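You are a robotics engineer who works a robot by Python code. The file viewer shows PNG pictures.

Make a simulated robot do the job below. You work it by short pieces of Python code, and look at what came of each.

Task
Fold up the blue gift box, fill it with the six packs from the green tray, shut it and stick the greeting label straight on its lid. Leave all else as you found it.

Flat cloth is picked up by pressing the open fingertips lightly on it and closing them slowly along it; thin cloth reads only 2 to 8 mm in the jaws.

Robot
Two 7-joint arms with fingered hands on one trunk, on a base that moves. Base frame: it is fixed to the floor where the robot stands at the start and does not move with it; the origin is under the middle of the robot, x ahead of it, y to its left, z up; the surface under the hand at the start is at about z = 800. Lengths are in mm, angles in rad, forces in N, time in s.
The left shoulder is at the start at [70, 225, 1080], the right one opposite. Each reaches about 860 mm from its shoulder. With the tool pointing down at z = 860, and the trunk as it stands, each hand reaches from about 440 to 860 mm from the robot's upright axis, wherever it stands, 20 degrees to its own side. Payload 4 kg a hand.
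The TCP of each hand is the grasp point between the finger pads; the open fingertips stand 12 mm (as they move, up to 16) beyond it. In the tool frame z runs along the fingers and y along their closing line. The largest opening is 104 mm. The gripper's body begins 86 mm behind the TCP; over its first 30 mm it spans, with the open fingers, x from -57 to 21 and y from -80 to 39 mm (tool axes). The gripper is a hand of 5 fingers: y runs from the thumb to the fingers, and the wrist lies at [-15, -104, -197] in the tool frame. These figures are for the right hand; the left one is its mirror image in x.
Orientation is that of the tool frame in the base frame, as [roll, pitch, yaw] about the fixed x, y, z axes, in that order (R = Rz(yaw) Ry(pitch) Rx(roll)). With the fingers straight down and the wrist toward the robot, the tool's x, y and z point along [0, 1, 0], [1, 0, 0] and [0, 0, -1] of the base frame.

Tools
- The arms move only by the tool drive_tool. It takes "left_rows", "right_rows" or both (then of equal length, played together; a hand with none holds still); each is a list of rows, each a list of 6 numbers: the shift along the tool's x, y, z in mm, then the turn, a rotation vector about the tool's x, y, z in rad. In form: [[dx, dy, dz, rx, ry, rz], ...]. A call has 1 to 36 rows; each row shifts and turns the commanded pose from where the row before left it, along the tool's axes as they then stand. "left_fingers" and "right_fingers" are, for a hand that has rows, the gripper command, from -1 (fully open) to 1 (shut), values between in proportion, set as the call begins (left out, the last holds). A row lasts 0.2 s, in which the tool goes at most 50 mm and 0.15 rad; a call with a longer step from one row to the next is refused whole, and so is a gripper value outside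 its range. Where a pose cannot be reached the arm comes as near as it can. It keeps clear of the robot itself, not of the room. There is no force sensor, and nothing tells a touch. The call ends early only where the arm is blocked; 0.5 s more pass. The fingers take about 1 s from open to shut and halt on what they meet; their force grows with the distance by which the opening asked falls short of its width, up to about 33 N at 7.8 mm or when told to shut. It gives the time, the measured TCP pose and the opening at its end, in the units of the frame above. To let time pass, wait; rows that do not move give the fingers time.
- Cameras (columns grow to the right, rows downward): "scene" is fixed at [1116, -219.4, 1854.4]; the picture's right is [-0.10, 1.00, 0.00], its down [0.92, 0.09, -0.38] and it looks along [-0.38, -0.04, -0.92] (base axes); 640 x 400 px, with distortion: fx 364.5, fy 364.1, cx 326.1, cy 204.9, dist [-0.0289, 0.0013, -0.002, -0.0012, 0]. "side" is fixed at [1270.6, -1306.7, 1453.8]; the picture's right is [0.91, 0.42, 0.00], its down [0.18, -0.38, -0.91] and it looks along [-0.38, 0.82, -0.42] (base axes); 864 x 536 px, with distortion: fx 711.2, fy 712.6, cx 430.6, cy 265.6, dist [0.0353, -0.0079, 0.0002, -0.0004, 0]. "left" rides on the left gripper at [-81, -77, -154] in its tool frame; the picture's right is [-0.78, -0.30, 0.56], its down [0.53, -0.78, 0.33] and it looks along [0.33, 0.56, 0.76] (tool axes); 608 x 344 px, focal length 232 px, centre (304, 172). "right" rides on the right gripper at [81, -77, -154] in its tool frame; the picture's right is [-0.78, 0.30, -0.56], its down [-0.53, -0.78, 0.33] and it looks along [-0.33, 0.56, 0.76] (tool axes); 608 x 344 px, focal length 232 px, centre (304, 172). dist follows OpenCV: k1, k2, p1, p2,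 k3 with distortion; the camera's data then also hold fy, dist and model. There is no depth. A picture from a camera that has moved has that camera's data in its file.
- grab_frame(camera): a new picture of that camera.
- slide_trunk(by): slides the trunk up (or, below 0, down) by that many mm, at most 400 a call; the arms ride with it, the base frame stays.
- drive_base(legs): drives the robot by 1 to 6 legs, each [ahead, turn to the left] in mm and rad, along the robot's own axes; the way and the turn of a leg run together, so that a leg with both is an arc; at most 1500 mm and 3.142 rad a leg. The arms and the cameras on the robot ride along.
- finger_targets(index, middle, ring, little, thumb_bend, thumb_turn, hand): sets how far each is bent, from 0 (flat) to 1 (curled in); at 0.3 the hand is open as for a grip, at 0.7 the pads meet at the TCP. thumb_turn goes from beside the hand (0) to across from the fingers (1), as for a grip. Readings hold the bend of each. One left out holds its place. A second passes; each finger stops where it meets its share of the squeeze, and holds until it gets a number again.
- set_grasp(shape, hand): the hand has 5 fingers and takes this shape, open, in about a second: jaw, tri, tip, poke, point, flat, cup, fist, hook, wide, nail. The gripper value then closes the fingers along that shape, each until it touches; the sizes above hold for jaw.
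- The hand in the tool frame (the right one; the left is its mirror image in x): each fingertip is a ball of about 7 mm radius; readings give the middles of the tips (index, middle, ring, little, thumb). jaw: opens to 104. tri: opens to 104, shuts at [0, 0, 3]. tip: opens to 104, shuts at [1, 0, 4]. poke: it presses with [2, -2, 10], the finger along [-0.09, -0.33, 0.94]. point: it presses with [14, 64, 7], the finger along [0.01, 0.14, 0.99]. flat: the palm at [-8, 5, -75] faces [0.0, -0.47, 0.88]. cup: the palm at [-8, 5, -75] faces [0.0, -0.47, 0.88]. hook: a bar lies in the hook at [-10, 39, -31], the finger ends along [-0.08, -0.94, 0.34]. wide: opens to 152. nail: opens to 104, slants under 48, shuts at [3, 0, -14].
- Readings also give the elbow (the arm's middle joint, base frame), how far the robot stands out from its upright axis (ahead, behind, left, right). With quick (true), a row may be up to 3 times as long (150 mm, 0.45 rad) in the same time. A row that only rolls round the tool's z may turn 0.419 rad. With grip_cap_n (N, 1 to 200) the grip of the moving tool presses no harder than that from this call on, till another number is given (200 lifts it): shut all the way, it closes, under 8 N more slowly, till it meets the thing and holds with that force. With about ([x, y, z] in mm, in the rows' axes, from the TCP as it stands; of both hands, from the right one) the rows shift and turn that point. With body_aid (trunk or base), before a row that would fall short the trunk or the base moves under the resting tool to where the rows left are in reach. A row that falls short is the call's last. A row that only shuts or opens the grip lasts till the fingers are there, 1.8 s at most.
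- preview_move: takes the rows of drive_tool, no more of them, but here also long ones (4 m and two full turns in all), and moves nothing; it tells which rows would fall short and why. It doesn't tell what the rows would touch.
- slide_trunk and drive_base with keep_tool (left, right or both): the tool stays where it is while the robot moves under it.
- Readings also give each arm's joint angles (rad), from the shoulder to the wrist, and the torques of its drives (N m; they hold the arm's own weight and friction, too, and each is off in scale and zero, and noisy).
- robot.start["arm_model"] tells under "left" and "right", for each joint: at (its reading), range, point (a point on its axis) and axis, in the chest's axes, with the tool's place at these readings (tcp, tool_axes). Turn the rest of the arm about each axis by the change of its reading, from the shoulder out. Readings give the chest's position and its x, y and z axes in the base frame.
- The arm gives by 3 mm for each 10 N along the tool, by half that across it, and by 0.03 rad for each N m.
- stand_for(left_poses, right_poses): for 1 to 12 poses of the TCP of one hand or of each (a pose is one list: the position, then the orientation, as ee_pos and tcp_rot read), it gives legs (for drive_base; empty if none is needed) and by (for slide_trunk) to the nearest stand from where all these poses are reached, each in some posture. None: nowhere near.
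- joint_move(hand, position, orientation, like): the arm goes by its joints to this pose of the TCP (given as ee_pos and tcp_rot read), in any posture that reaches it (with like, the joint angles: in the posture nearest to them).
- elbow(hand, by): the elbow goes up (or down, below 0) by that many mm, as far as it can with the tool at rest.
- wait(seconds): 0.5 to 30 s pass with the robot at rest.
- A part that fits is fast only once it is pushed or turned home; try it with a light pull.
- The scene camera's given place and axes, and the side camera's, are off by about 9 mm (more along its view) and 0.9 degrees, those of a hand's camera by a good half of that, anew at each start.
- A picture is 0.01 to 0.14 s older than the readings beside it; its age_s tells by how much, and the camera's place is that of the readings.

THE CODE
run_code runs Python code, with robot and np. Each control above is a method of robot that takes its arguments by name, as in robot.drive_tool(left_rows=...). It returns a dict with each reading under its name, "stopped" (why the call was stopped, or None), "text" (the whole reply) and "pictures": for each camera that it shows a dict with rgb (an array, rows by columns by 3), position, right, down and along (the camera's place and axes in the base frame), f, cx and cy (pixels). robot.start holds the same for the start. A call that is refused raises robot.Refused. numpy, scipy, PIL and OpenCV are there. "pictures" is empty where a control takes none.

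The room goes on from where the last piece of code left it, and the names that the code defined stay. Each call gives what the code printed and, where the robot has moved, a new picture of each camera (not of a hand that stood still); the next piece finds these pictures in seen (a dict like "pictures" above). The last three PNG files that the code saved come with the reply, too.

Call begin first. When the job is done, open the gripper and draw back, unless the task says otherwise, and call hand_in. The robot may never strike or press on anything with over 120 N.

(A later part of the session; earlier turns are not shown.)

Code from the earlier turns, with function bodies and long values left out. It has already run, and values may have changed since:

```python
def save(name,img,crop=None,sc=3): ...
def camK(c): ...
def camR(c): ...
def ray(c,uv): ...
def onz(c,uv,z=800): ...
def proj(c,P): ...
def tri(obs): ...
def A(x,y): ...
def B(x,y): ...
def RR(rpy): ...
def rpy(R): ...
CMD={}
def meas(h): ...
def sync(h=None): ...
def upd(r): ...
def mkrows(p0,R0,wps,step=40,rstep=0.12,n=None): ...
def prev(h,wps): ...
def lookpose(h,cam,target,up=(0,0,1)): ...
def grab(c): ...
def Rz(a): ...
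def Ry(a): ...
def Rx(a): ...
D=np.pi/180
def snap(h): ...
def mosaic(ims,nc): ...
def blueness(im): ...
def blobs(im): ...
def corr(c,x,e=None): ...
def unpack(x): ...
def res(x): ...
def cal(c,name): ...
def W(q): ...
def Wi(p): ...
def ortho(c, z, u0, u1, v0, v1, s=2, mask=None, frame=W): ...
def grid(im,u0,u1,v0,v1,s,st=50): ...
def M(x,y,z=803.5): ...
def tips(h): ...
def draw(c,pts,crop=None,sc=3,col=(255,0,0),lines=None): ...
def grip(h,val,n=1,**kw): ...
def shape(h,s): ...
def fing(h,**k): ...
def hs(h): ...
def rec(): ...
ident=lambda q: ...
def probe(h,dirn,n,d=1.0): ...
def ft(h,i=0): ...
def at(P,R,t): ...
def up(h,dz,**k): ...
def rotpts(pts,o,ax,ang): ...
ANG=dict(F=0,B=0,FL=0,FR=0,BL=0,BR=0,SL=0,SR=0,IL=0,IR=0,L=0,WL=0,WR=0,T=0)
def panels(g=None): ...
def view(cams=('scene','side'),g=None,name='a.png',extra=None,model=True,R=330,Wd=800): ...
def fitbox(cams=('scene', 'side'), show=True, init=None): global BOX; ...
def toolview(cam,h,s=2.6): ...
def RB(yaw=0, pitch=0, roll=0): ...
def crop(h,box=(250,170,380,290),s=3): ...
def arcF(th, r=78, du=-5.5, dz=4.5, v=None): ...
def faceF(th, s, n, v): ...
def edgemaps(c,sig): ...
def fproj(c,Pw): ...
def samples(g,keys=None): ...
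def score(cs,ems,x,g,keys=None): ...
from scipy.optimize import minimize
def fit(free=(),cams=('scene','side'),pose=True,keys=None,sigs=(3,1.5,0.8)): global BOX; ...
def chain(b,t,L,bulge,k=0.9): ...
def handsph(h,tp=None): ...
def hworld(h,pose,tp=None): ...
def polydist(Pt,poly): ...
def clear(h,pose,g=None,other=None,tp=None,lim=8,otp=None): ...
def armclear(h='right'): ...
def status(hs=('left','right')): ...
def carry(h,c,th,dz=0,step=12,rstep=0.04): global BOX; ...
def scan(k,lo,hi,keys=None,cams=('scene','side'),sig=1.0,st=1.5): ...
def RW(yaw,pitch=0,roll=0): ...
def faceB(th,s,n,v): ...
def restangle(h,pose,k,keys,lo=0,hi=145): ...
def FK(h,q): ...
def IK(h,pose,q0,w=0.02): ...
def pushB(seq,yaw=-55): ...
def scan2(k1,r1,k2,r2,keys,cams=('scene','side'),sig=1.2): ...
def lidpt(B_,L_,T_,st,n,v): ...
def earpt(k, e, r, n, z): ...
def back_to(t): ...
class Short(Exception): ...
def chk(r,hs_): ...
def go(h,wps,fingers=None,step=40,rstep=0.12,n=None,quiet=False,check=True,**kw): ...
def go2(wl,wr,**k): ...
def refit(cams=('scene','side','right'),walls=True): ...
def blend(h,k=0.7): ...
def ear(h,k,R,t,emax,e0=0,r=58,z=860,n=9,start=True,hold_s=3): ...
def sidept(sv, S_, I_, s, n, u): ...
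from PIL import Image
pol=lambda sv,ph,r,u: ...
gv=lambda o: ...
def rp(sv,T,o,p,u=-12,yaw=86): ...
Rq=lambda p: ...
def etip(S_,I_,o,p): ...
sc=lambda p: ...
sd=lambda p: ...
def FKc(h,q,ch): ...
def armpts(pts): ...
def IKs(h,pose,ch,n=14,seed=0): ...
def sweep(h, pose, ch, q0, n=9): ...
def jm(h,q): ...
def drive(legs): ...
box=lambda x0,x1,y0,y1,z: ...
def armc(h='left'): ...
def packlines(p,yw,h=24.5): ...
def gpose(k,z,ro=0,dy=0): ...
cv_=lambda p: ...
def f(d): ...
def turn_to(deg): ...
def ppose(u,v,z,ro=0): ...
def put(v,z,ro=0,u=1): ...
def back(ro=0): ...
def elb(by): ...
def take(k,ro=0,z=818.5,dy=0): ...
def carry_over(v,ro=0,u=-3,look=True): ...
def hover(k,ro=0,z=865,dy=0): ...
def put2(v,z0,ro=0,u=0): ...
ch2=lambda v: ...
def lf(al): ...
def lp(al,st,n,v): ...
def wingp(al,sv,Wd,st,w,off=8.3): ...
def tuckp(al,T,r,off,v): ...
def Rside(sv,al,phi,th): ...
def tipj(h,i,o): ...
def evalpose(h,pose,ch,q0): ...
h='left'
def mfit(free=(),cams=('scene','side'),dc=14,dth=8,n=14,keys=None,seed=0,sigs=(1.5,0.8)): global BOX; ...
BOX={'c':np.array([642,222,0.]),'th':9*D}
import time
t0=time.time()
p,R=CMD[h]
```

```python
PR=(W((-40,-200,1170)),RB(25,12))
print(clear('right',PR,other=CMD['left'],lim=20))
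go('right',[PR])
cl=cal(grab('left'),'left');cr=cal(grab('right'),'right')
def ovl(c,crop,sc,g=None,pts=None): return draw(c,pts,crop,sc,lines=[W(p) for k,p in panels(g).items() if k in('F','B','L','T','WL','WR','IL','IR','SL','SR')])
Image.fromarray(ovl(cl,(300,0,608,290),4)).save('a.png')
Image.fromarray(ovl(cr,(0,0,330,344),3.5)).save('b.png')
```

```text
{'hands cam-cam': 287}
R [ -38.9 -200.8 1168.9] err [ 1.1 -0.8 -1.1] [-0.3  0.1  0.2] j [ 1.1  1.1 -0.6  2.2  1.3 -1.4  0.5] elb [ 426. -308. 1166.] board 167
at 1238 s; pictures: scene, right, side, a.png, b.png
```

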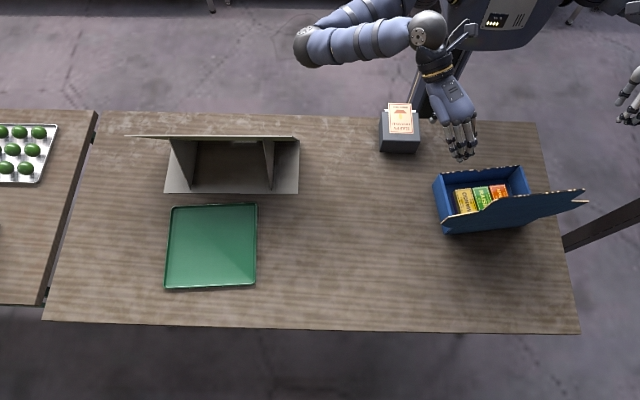

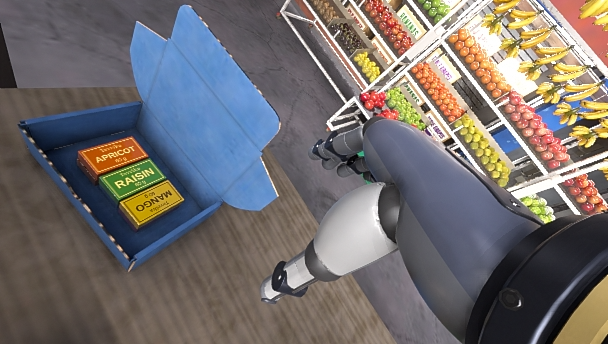

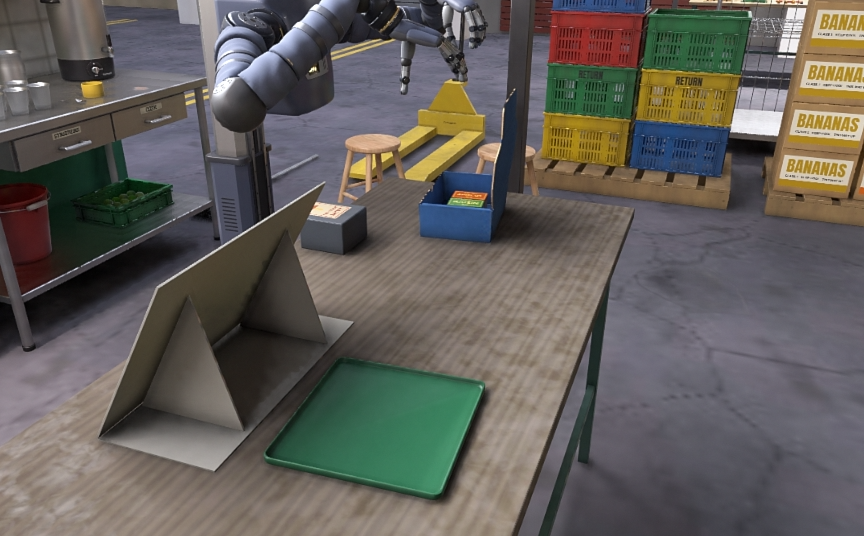

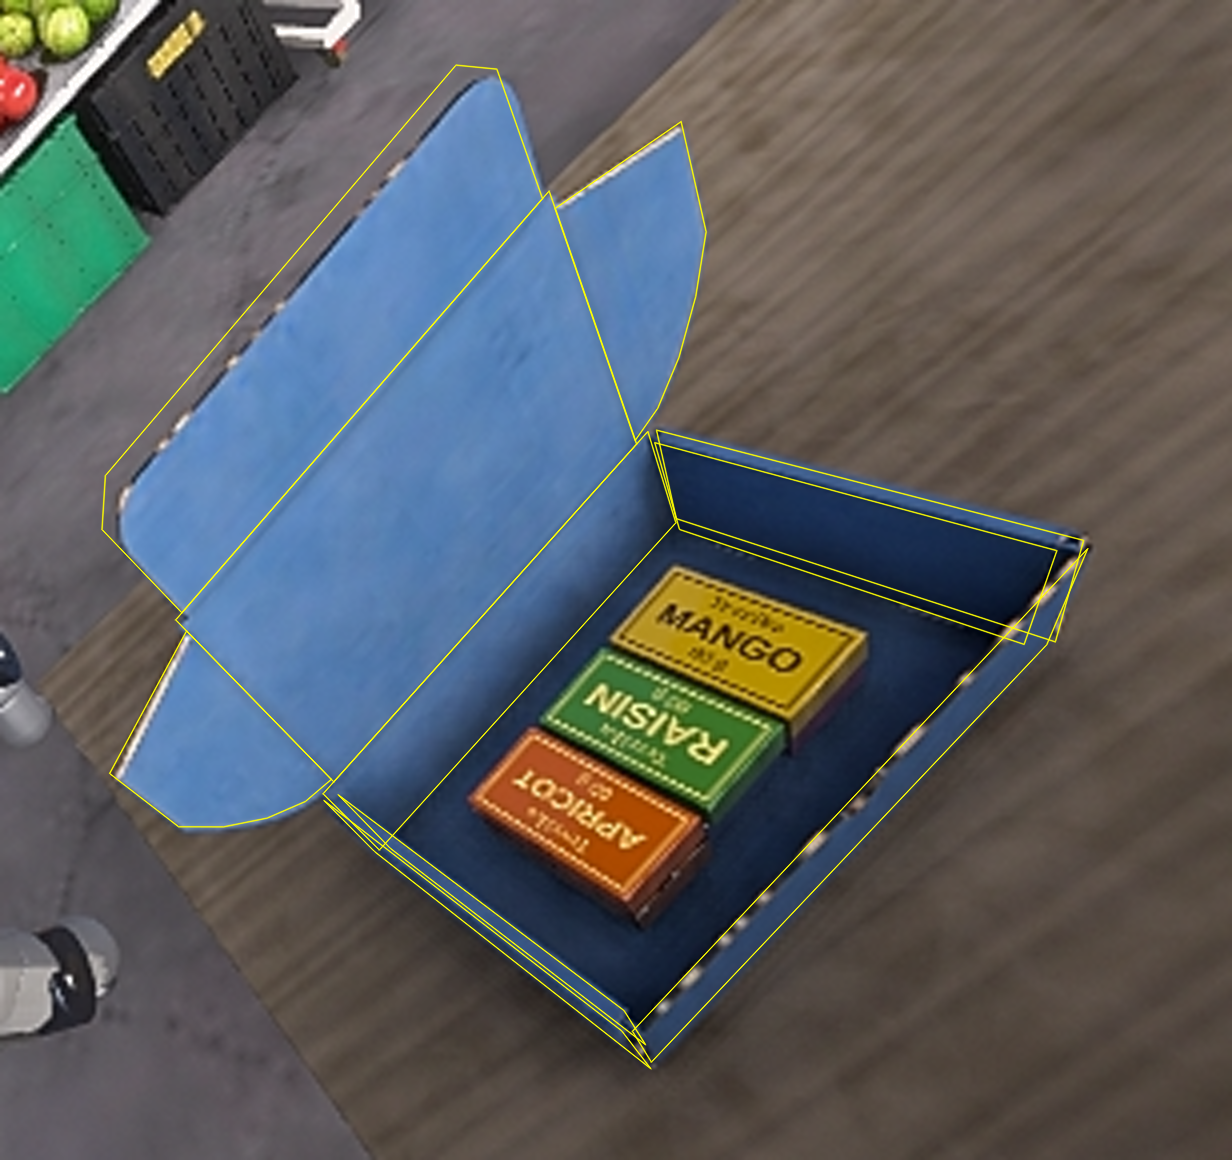

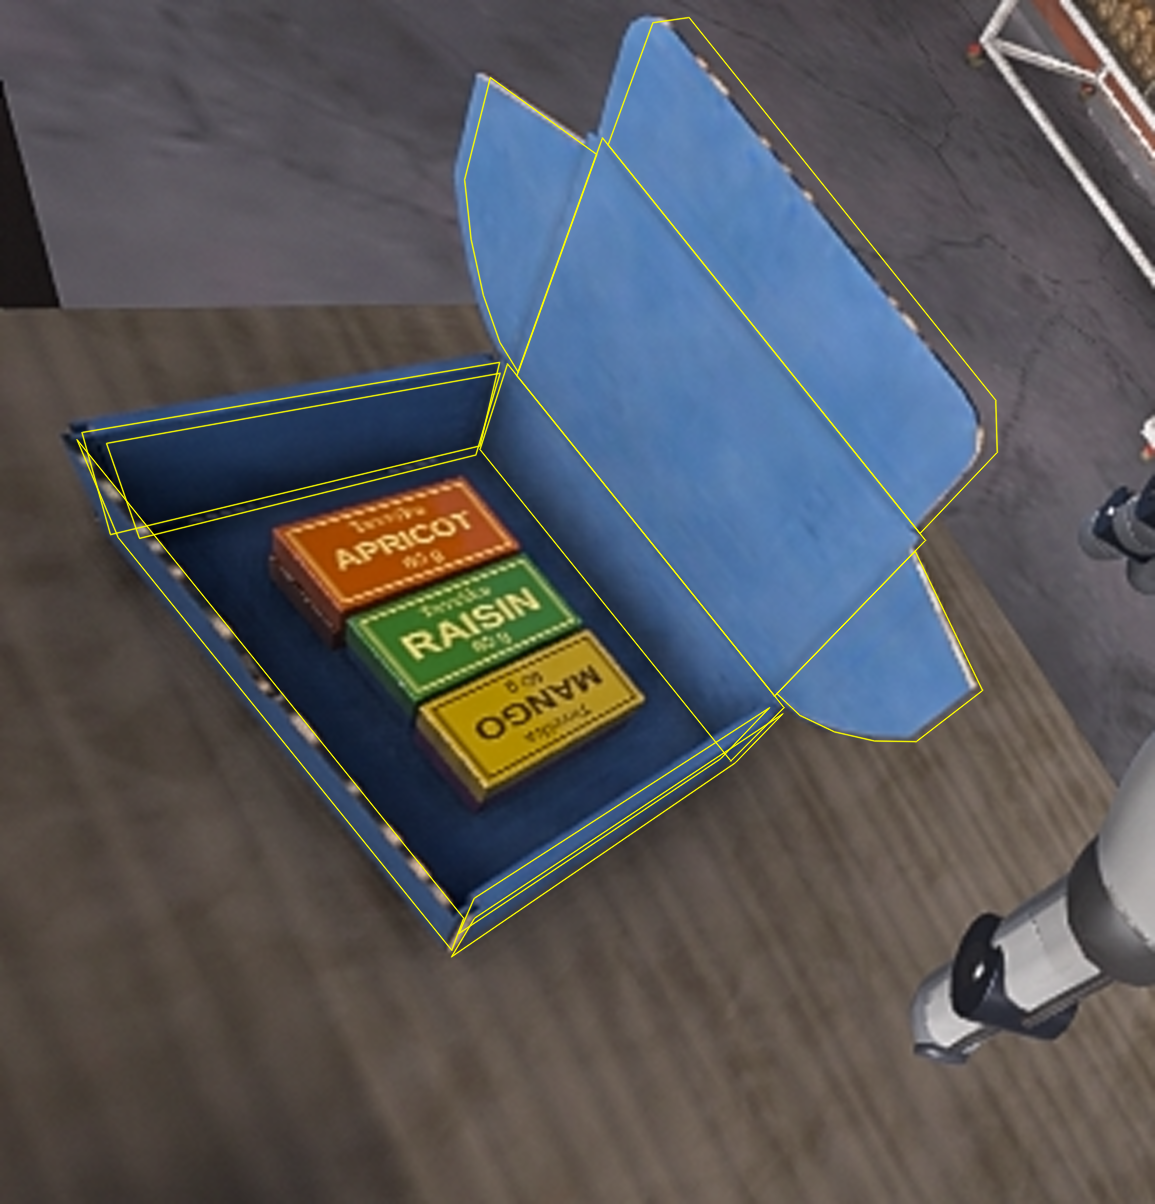

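```python
def jt(h,o): return np.array([tipj(h,i,o) for i in range(5)])
def wingpose(h,Wd,w=50,st=105,off=8.3,al=94,phi=28,th=55):
    sv=1 if h=='left' else -1
    return at(W(wingp(al,sv,Wd,st,w,off)),Rside(sv,al,phi,th),tipj(h,0,104))
PL=(W(tuckp(94,0,13,0,-65)),RB(0,3))
print('pinch open',clear('left',PL,tp=jt('left',60),lim=12))
print('pinch shut',clear('left',PL,tp=jt('left',2),lim=8))
for Wd in (0,20,40,60,80,97):
    print(Wd,clear('right',wingpose('right',Wd),g={'WR':Wd},other=PL,tp=jt('right',104),otp=jt('left',2),lim=8))
PL0=(PL[0]+(0,0,100),PL[1])
prev('left',[(W((30,20,1185)),RB(-10,6)),PL0,PL])
prev('right',[(W((40,-260,1100)),Rside(-1,94,28,35)),wingpose('right',0,w=100,off=30)]+[wingpose('right',a) for a in (0,30,60,97)]);
```

```text
pinch open {'T:palm': 9}
pinch shut {'L:t3': 2, 'L:m3': 3, 'L:i3': 3, 'L:r3': 6, 'T:l3': -2, 'T:t3': -1, 'T:r3': 0, 'T:m3': 0, 'T:i3': 0, 'T:t2': 4, 'T:i2': 7}
0 {'WR:i3': 0, 'WR:m3': 5, 'WR:i2': 5, 'hands i3-i3': 101}
20 {'WR:i3': 0, 'WR:m3': 7, 'hands i3-i3': 103}
40 {'WR:i3': 0, 'hands i3-i3': 101}
60 {'WR:i3': 0, 'hands i3-t3': 96}
80 {'WR:i3': 0, 'hands i2-t3': 86}
97 {'WR:i3': 0, 'WR:m3': 8, 'hands i2-t3': 76}
every row is in reach
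left fingertips at the last pose, as now bent (base frame): [[782.0, 178.0, 1050.0], [778.0, 195.0, 1051.0], [775.0, 212.0, 1055.0], [773.0, 227.0, 1067.0], [727.0, 173.0, 1049.0]]
every row is in reach
right fingertips at the last pose, as now bent (base frame): [[711.0, 113.0, 990.0], [717.0, 107.0, 975.0], [724.0, 98.0, 962.0], [738.0, 76.0, 961.0], [623.0, 36.0, 993.0]]
at 1238 s; pictures: scene, side
```

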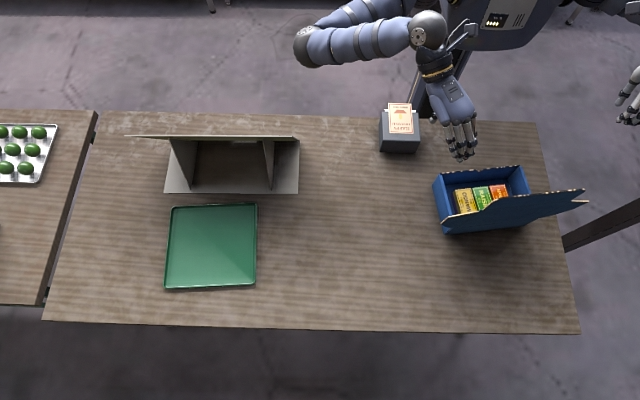

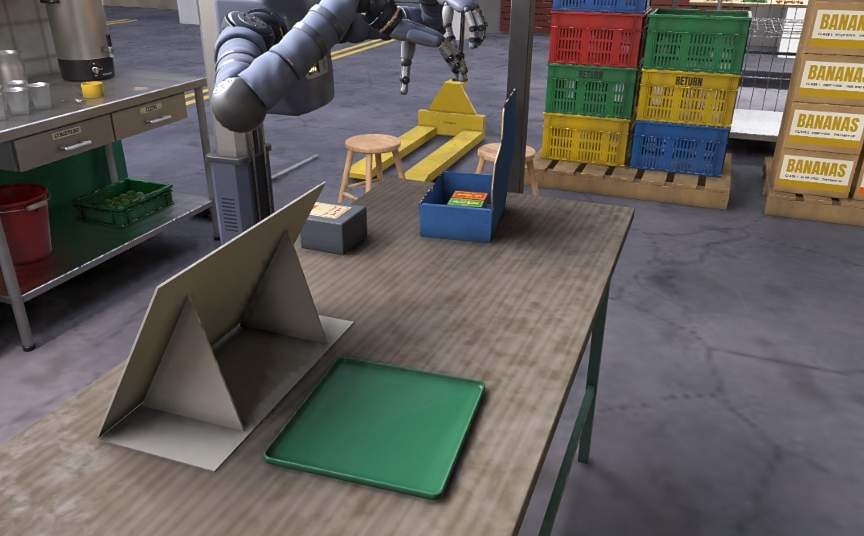

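```python
go('right',[(W((20,-280,1110)),Rside(-1,94,28,35)),wingpose('right',0,w=105,off=28)])
go('left',[(W((40,20,1190)),RB(-10,6)),PL0],fingers=gv(60))
view(('scene','side','left','right'),name='a.png',extra=np.vstack([tips('left'),tips('right')]))
```

```text
R [  72.7 -256.2  984.4] err [ 0.9 -0.5 -1.2] [-0.1  0.4  0.1] j [ 1.   0.7 -0.6  0.8  1.9 -1.6 -0.3] elb [ 490. -201. 1087.] board 86
L [  96.6  -64.1 1153.3] err [-1.   0.9 -0.3] [ 0.  -0.1 -0.2] j [ 1.6  0.  -1.2  1.3  0.8 -1.7  1.2] elb [ 501.  429. 1244.]
at 1242 s; pictures: scene, right, left, side, a.png
```

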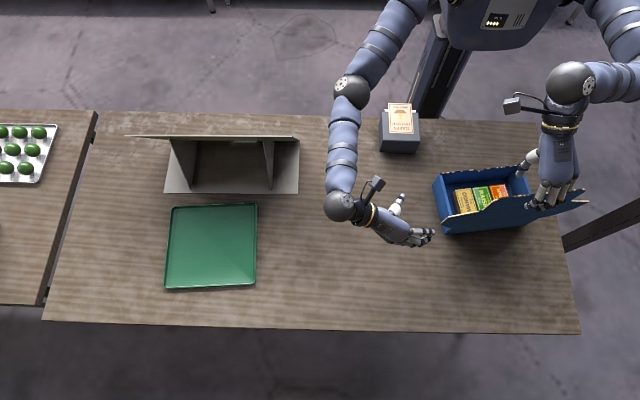

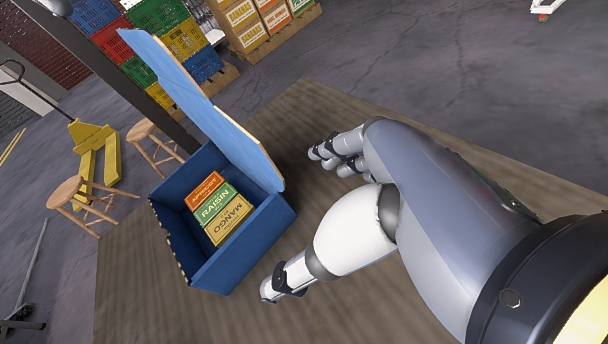

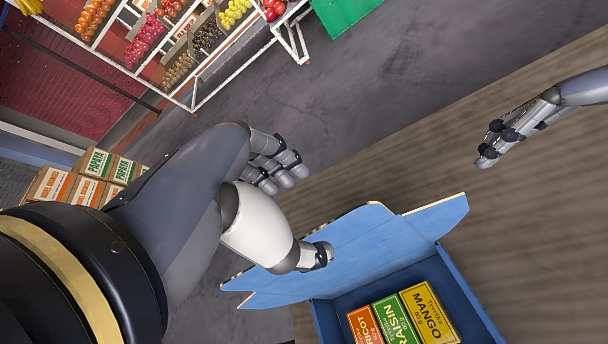

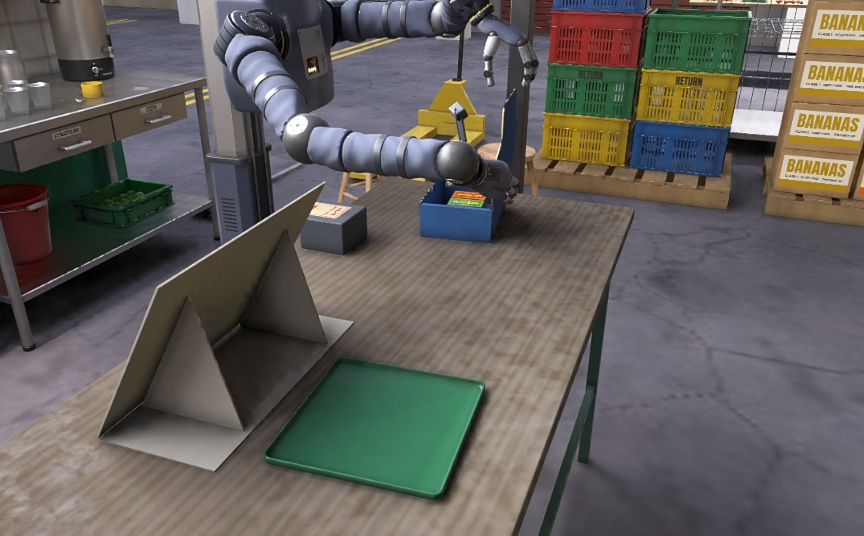

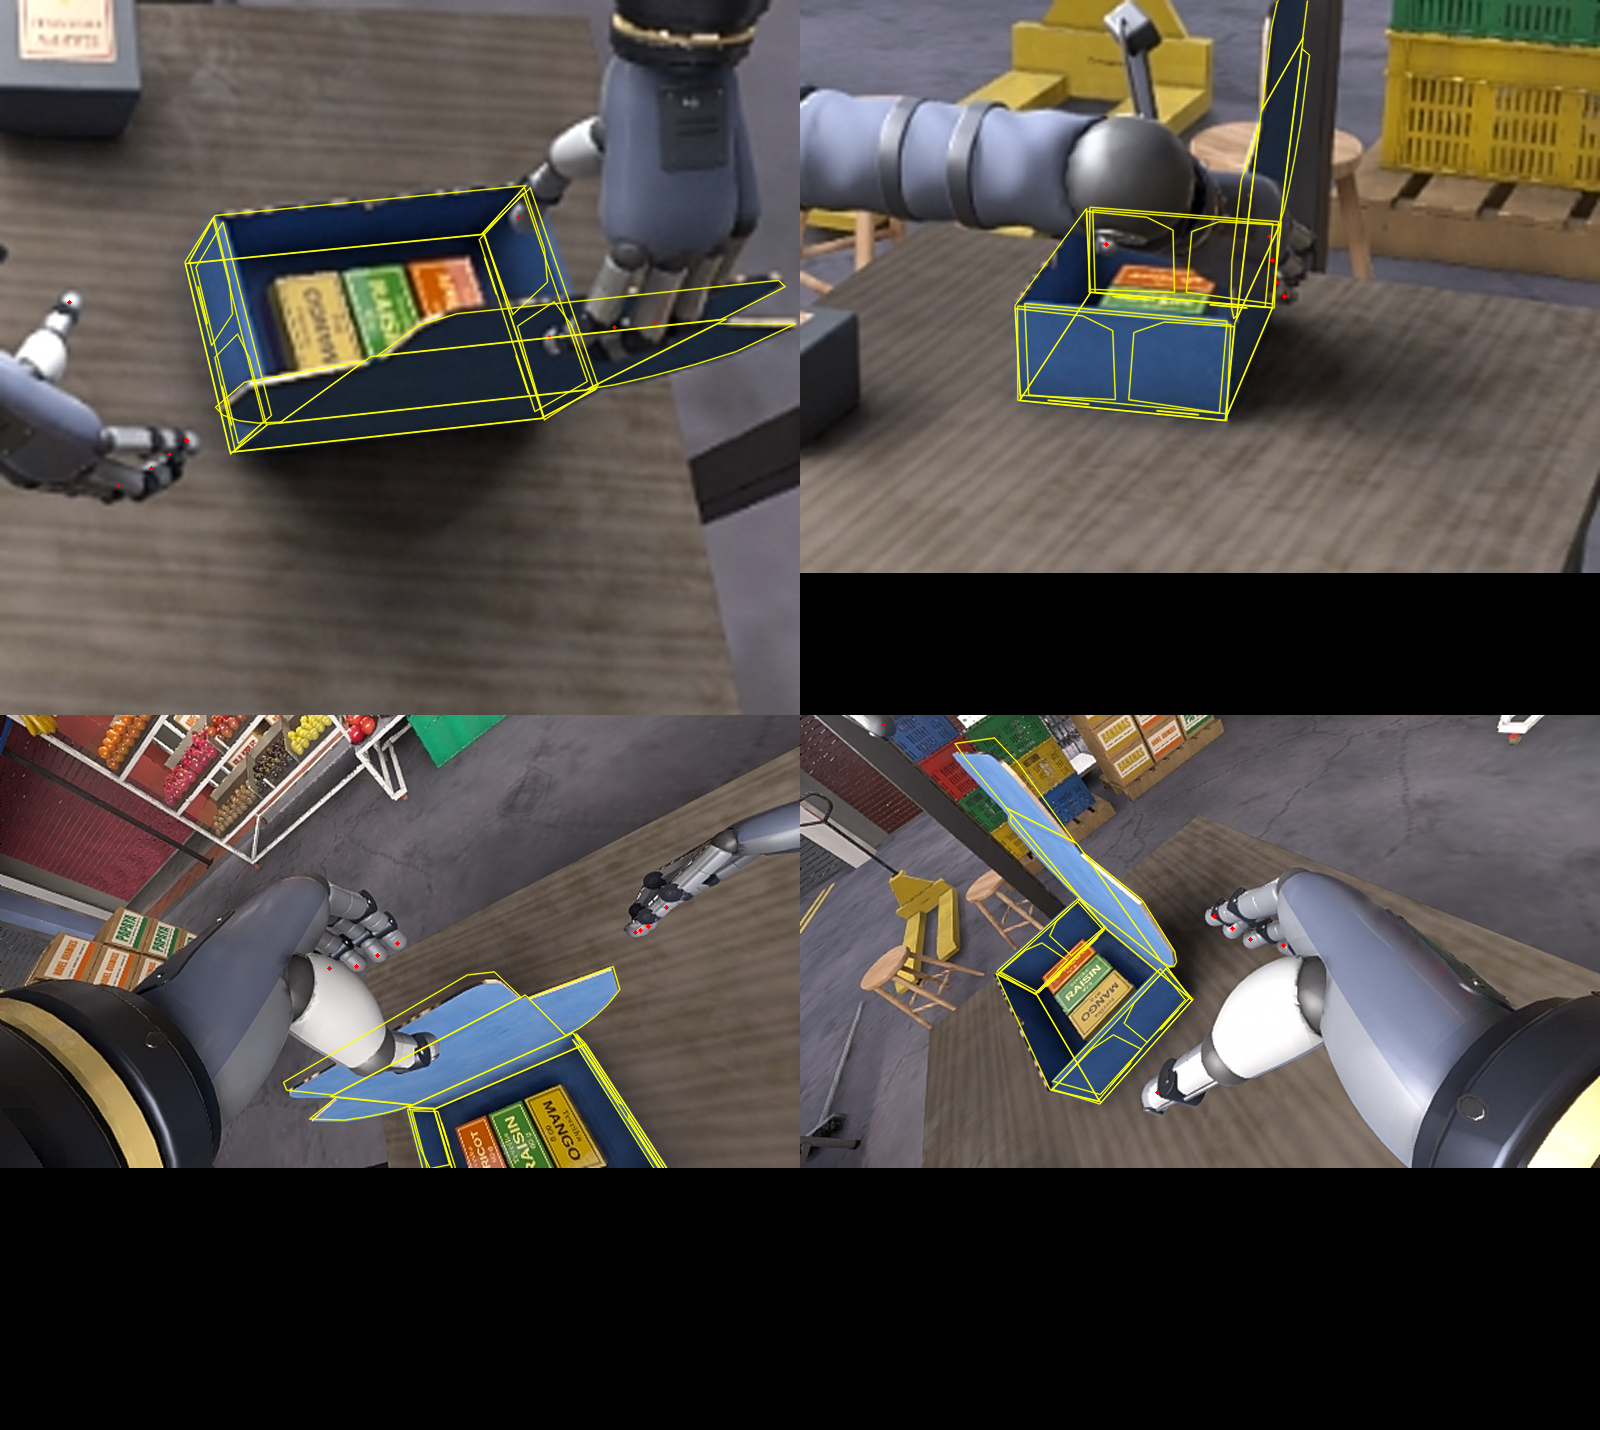

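```python
ANG['T']=5
PL=(W(tuckp(94,0,13,1.5,-65)),RB(0,4))
go('left',[PL],step=20)
grip('left',1,grip_cap_n=30);hs('left');status(['left'])
go('right',[wingpose('right',0,w=50,off=22),wingpose('right',0,w=50,off=10)],step=15)
go('right',[wingpose('right',a) for a in (10,20,30,40)],step=10)
ANG['WR']=40
def v4(name='a.png',g=None,Wd=800,cams=('scene','side','left','right')):
    out=[]
    ex=np.vstack([tips('left'),tips('right')])
    for n in cams:
        c=cal(grab(n),n);L=[W(p) for k,p in panels(g).items() if k in('F','B','L','T','WL','WR','SL','SR','IL','IR')]
        if n in('scene','side'):
            u=proj(c,W((30,0,950)))[0];d=np.linalg.norm(W((30,0,950))-c['position']);r=int(330*c['f']/d);ry=int(r*0.62)
            x0=int(max(0,min(u[0]-r,c['rgb'].shape[1]-2*r)));y0=int(max(0,u[1]-ry))
            o=draw(c,ex,(x0,y0,x0+2*r,y0+2*ry),Wd/(2*r),lines=L)
        else: o=draw(c,ex,None,Wd/608,lines=L)
        out.append(np.pad(o[:int(Wd*.62),:Wd],((0,max(0,int(Wd*.62)-o.shape[0])),(0,max(0,Wd-o.shape[1])),(0,0))))
    Image.fromarray(mosaic(out,2)).save(name)
v4()
```

```text
L [  96.1  -62.9 1053.3] err [-0.   2.1 -0.4] [ 0.1  0.  -0.1] j [ 1.4  0.  -1.4  1.4  0.7 -1.6  1.3] elb [ 500.  442. 1193.] 
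left jaw 0.0 [0.71, 0.71, 0.71, 0.71, 0.68, 1.0] [[-5.8, 2.4, 3.8], [12.1, 2.0, 3.7], [27.7, 2.6, 1.5], [42.5, 3.3, -11.8], [0.0, -10.4, 3.4]]
L [  95.5  -64.1 1053.4] err [-0.6  0.9 -0.3] [ 0.2 -0.1 -0.3] j [ 1.4  0.  -1.4  1.4  0.7 -1.6  1.3] elb [ 498.  444. 1192.] 
R [  54.4 -201.1  984.9] err [ 0.5 -0.4 -1.9] [-0.2  0.   0.1] j [ 0.8  0.7 -0.6  1.1  1.9 -1.4 -0.1] elb [ 469. -217. 1064.] board 97
R [  18.8 -196.7  987.6] err [ 0.6 -2.5 -1.7] [-0.2  0.  -0.1] j [ 0.7  0.8 -0.5  1.3  2.  -1.3 -0. ] elb [ 438. -243. 1055.] board 88
at 1250 s; pictures: scene, right, left, side, a.png
```

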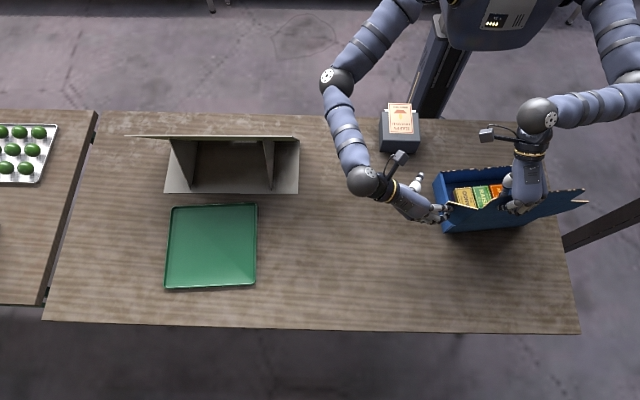

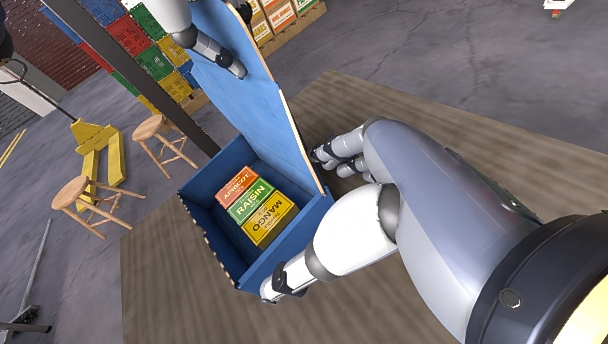

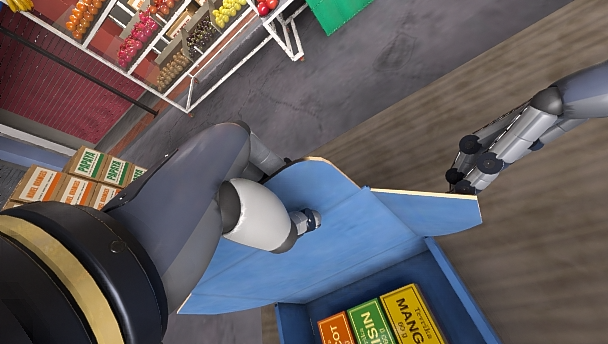

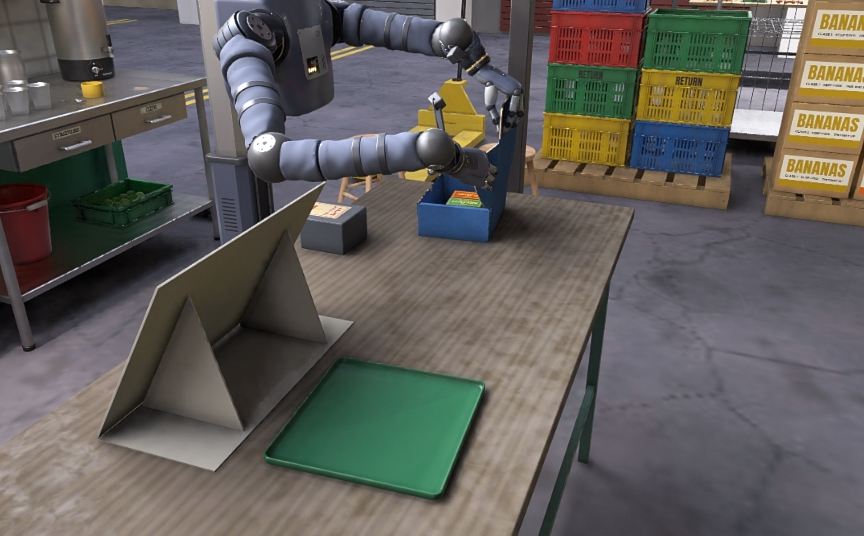

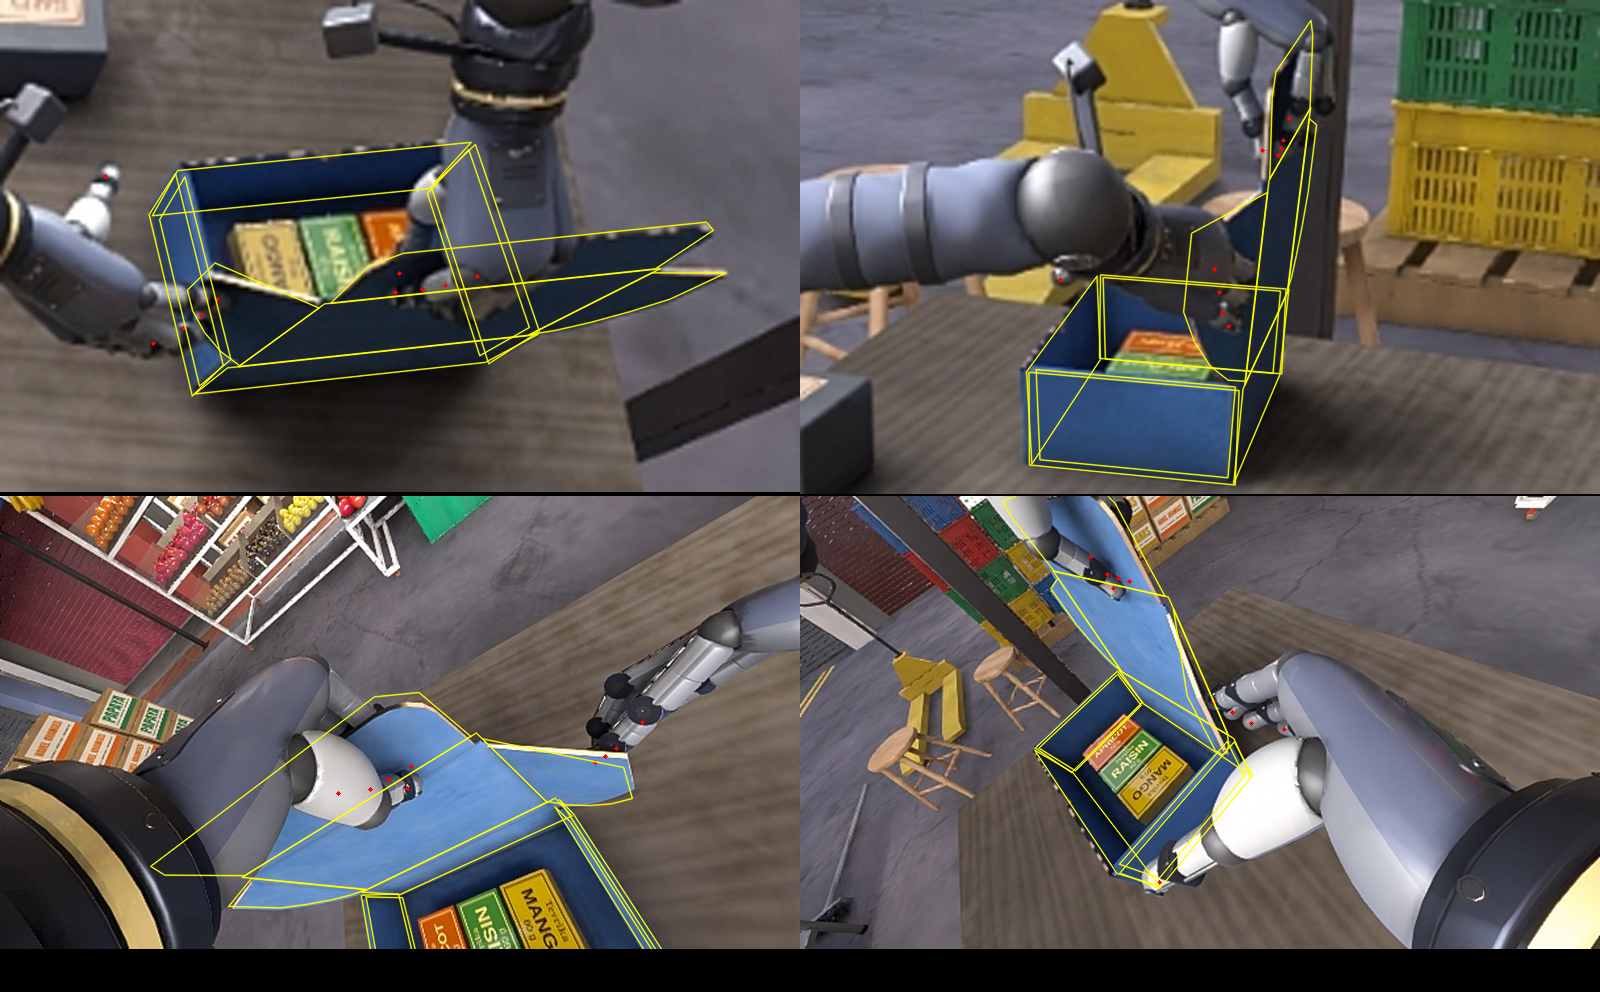

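```python
go('right',[wingpose('right',a) for a in (50,60,70,80,90,100)],step=10)
ANG['WR']=95
hs('right')
v4()
```

```text
R [  -7.  -152.   990.1] err [-0.4 -1.9 -1. ] [-0.2  0.2  0. ] j [ 0.6  0.8 -0.6  1.5  1.9 -1.2  0.1] elb [ 424. -249. 1046.] board 108
right jaw 103.9 [0.3, 0.3, 0.3, 0.3, 0.3, 0.97] [[5.5, 59.6, 3.4], [-11.1, 59.3, 3.6], [-27.5, 59.4, 0.9], [-42.4, 56.2, -18.4], [-0.7, -59.7, 2.4]]
at 1251 s; pictures: scene, right, side, a.png
```

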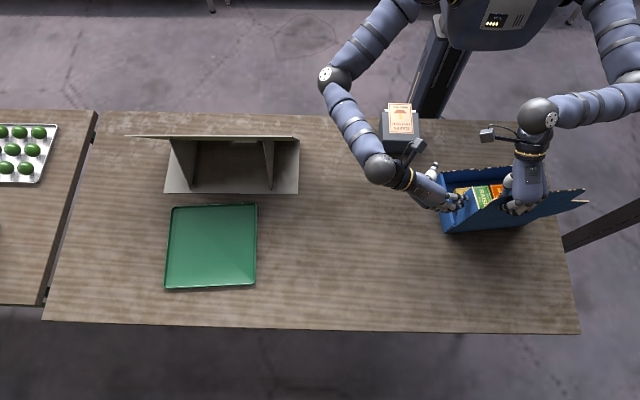

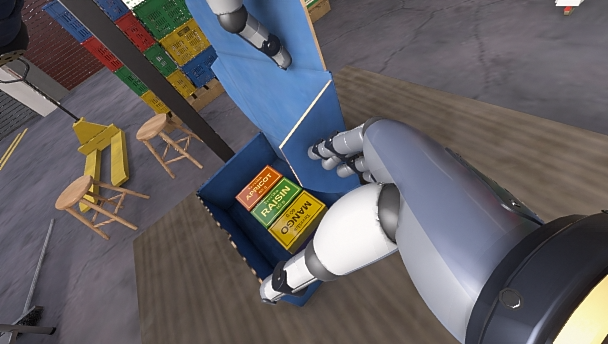

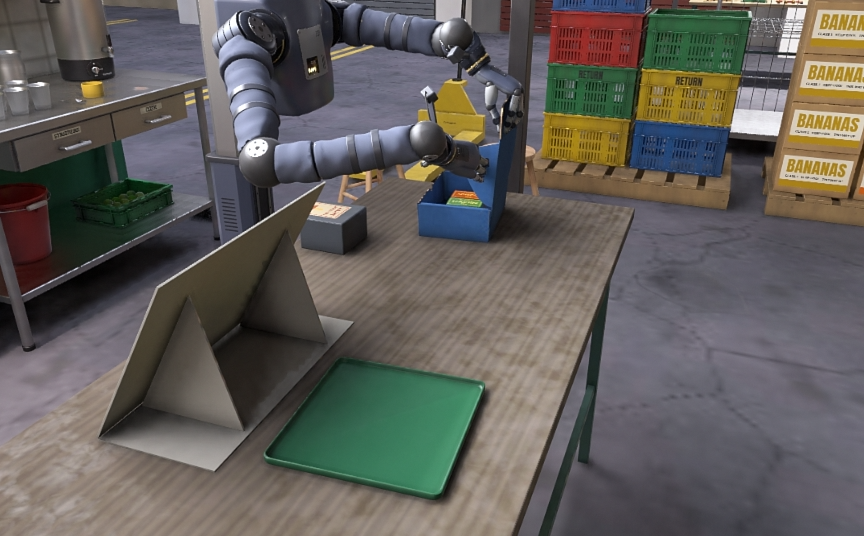

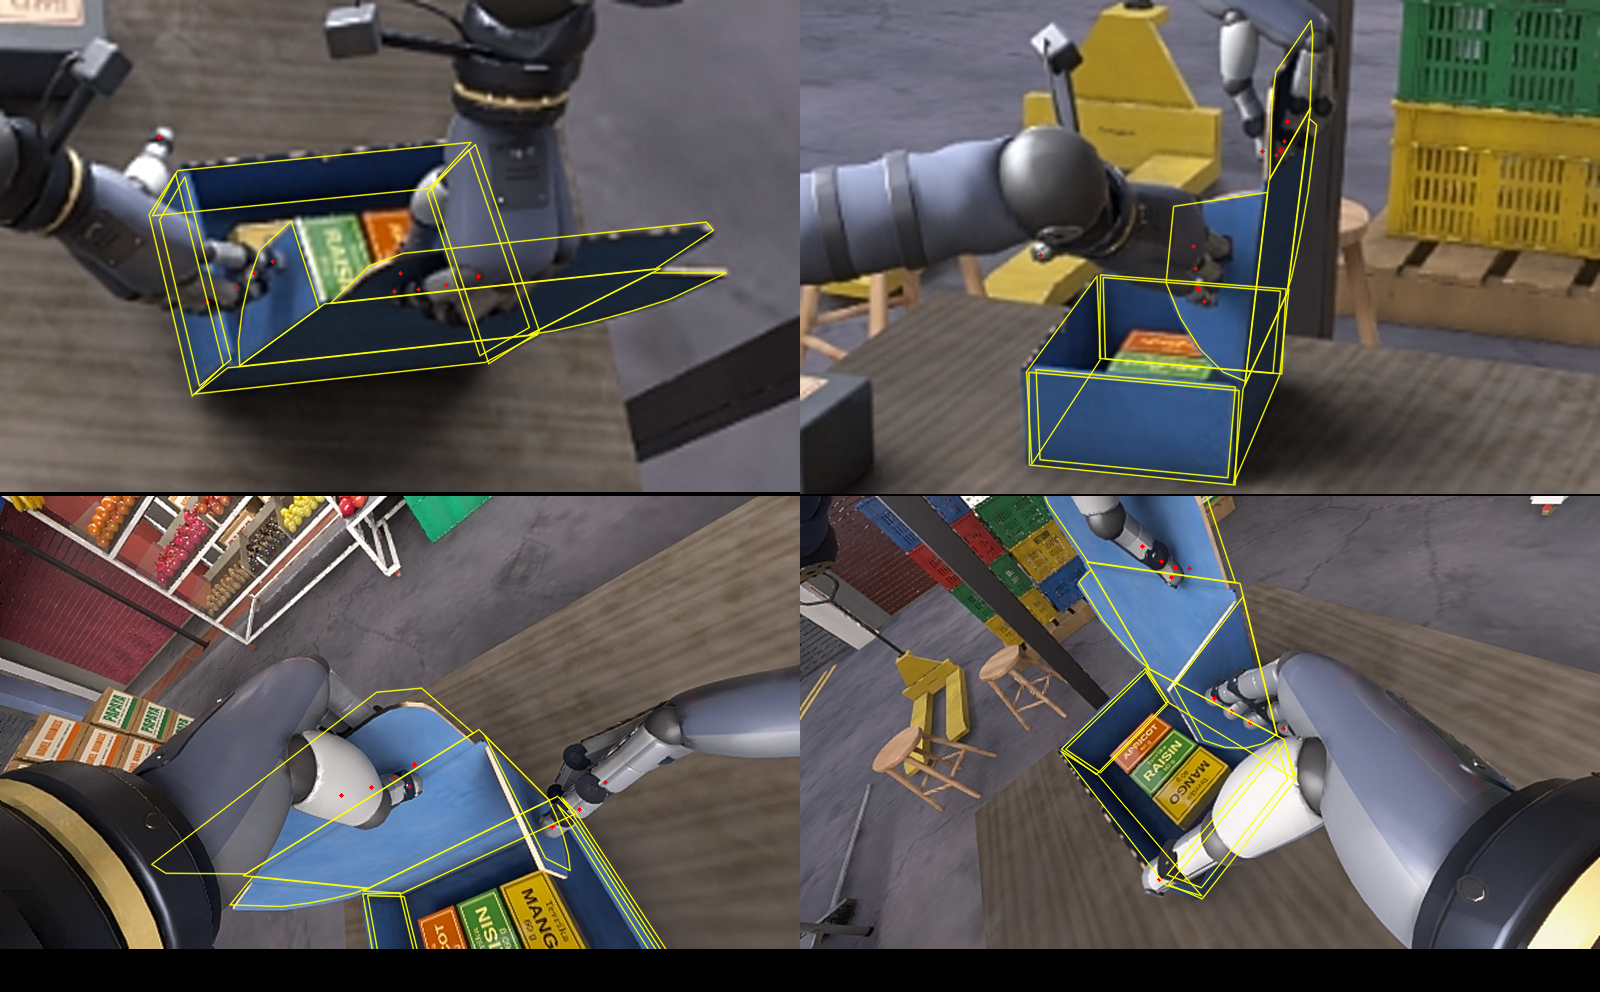

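```python
upd(robot.wait(seconds=2.5))
go('right',[wingpose('right',a,w=48) for a in (85,70,55)]+[wingpose('right',45,w=60,off=35)],step=12)
p,R=CMD['right']
go('right',[(W((0,-260,1040)),Rside(-1,94,28,40))])
ANG['WR']=62
mfit(('WR',),n=3,dc=3,dth=1.5)
v4()
```

```text
R [  26.5 -219.9  987.2] err [ 0.2 -2.1 -1.6] [-0.1  0.1  0.1] j [ 0.8  0.8 -0.6  1.2  2.  -1.4 -0.1] elb [ 446. -240. 1063.] board 78
R [  -0.6 -261.9 1039.2] err [-0.6 -1.9 -0.8] [-0.3 -0.2 -0.3] j [ 0.8  1.  -0.5  1.5  1.9 -1.4 -0. ] elb [ 425. -286. 1103.] board 81
504 [636.4 215.6] 17.8 [62.7]
504 [637.  213.9] 18.1 [65.2]
504 [636.7 215.6] 17.8 [63.7]
at 1258 s; pictures: scene, right, side, a.png
```

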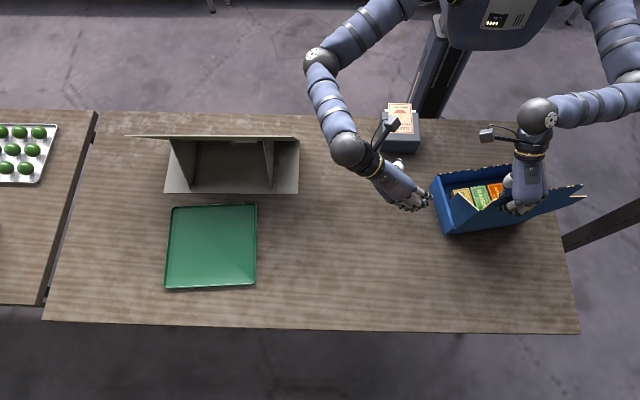

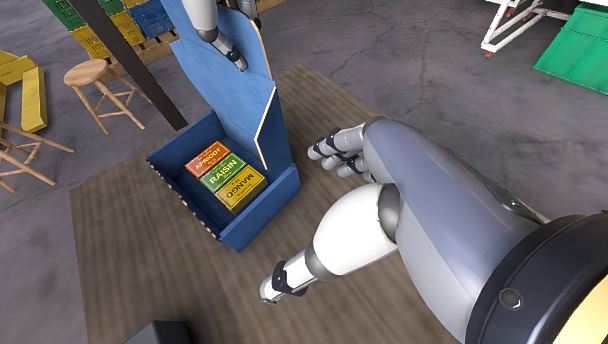

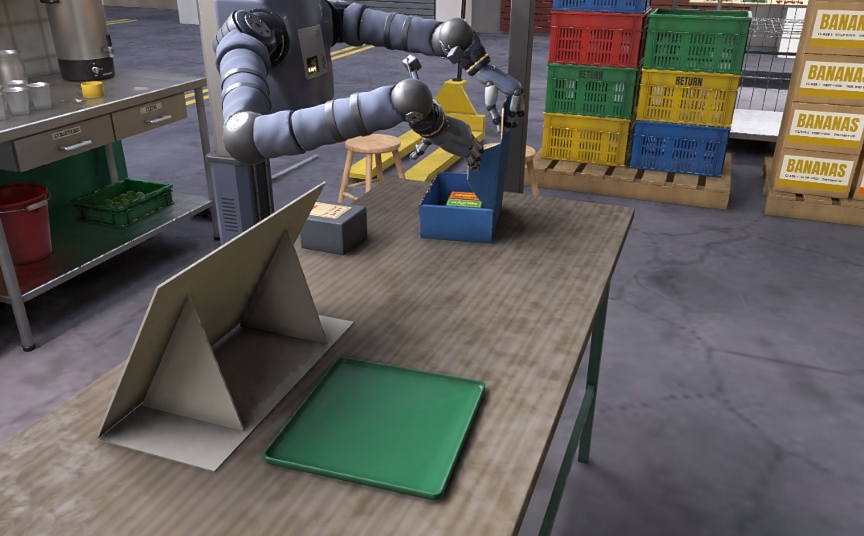

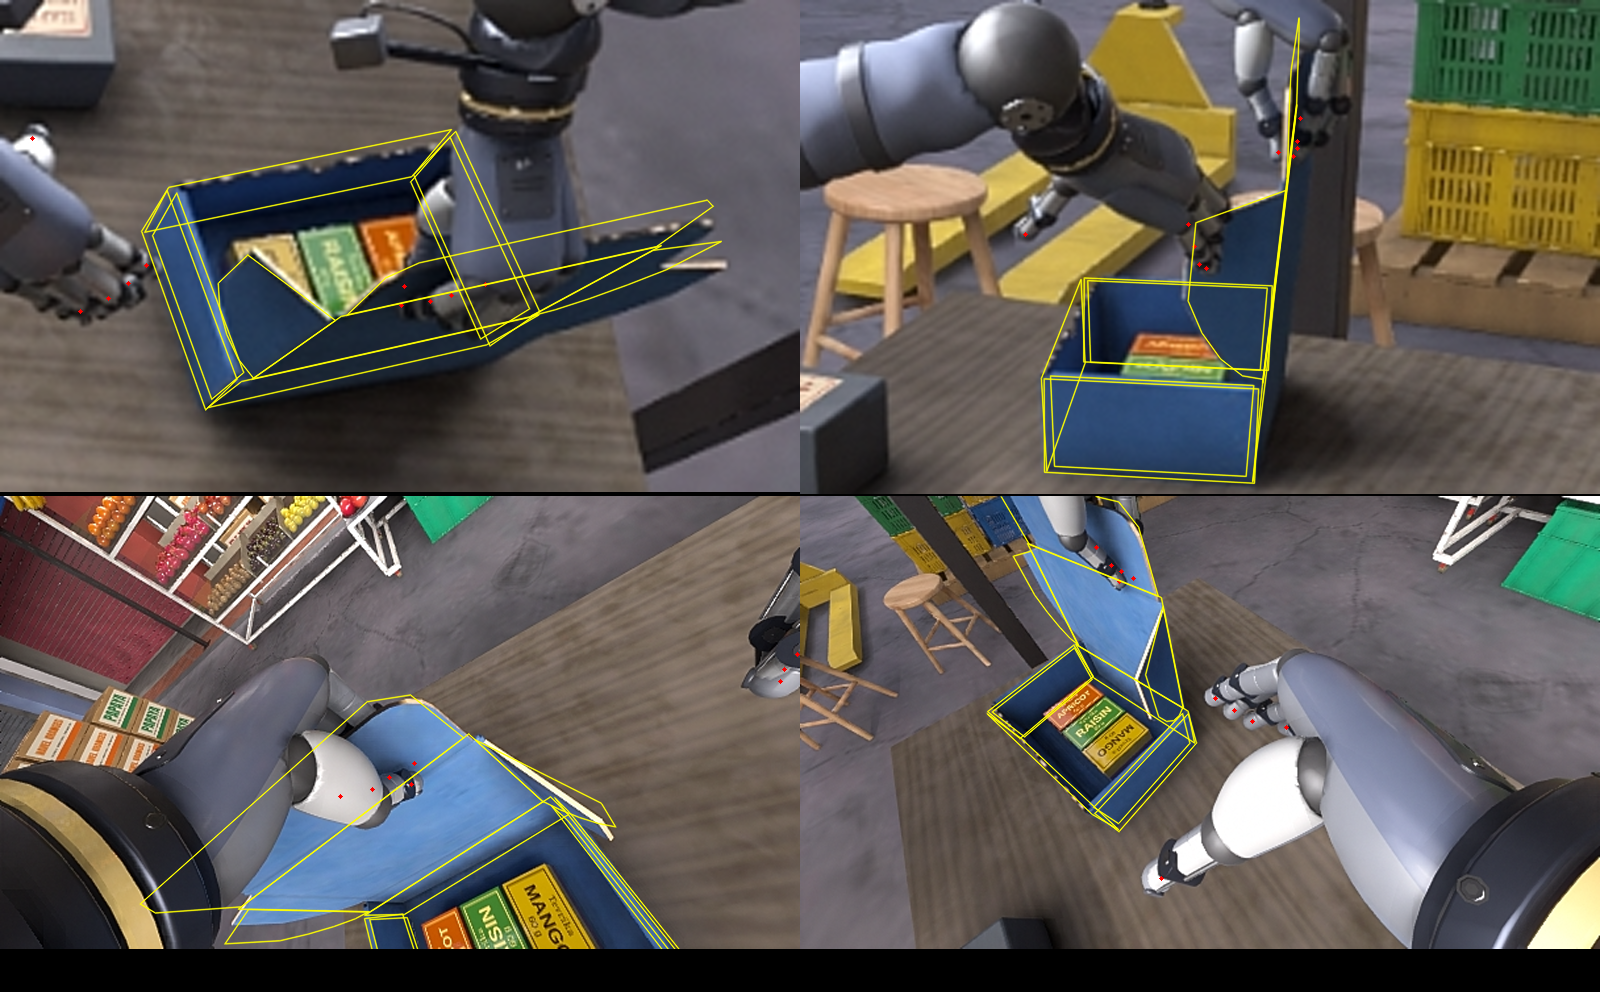

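```python
grip('left',gv(60))
up('left',100,step=25)
BOX={'c':np.array([642,219,0.]),'th':14*D};ANG['WR']=68
go('left',[(W((20,90,1185)),RB(-12,8)),(W((-10,230,1130)),Rside(1,94,28,25))])
mfit(('WR',),cams=('scene','side','left','right'),n=6,dc=5,dth=2)
v4()
```

```text
L [  98.8  -70.1 1152.8] err [-0.9  0.8 -0.9] [ 0.1 -0.1 -0.1] j [ 1.6  0.  -1.2  1.3  0.8 -1.7  1.2] elb [ 501.  431. 1245.] 
L [ -10.3  231.1 1129.8] err [-0.3  1.1 -0.2] [-0.2 -0.1  0.1] j [ 1.1  1.1 -0.8  2.   1.7 -1.3  0.6] elb [ 270.  710. 1178.] 
1160 [642.7 218.8] 14.5 [65.8]
1152 [642.8 218.7] 14.4 [72.]
1152 [642.8 218.7] 14.4 [72.]
at 1264 s; pictures: scene, left, side, a.png
```

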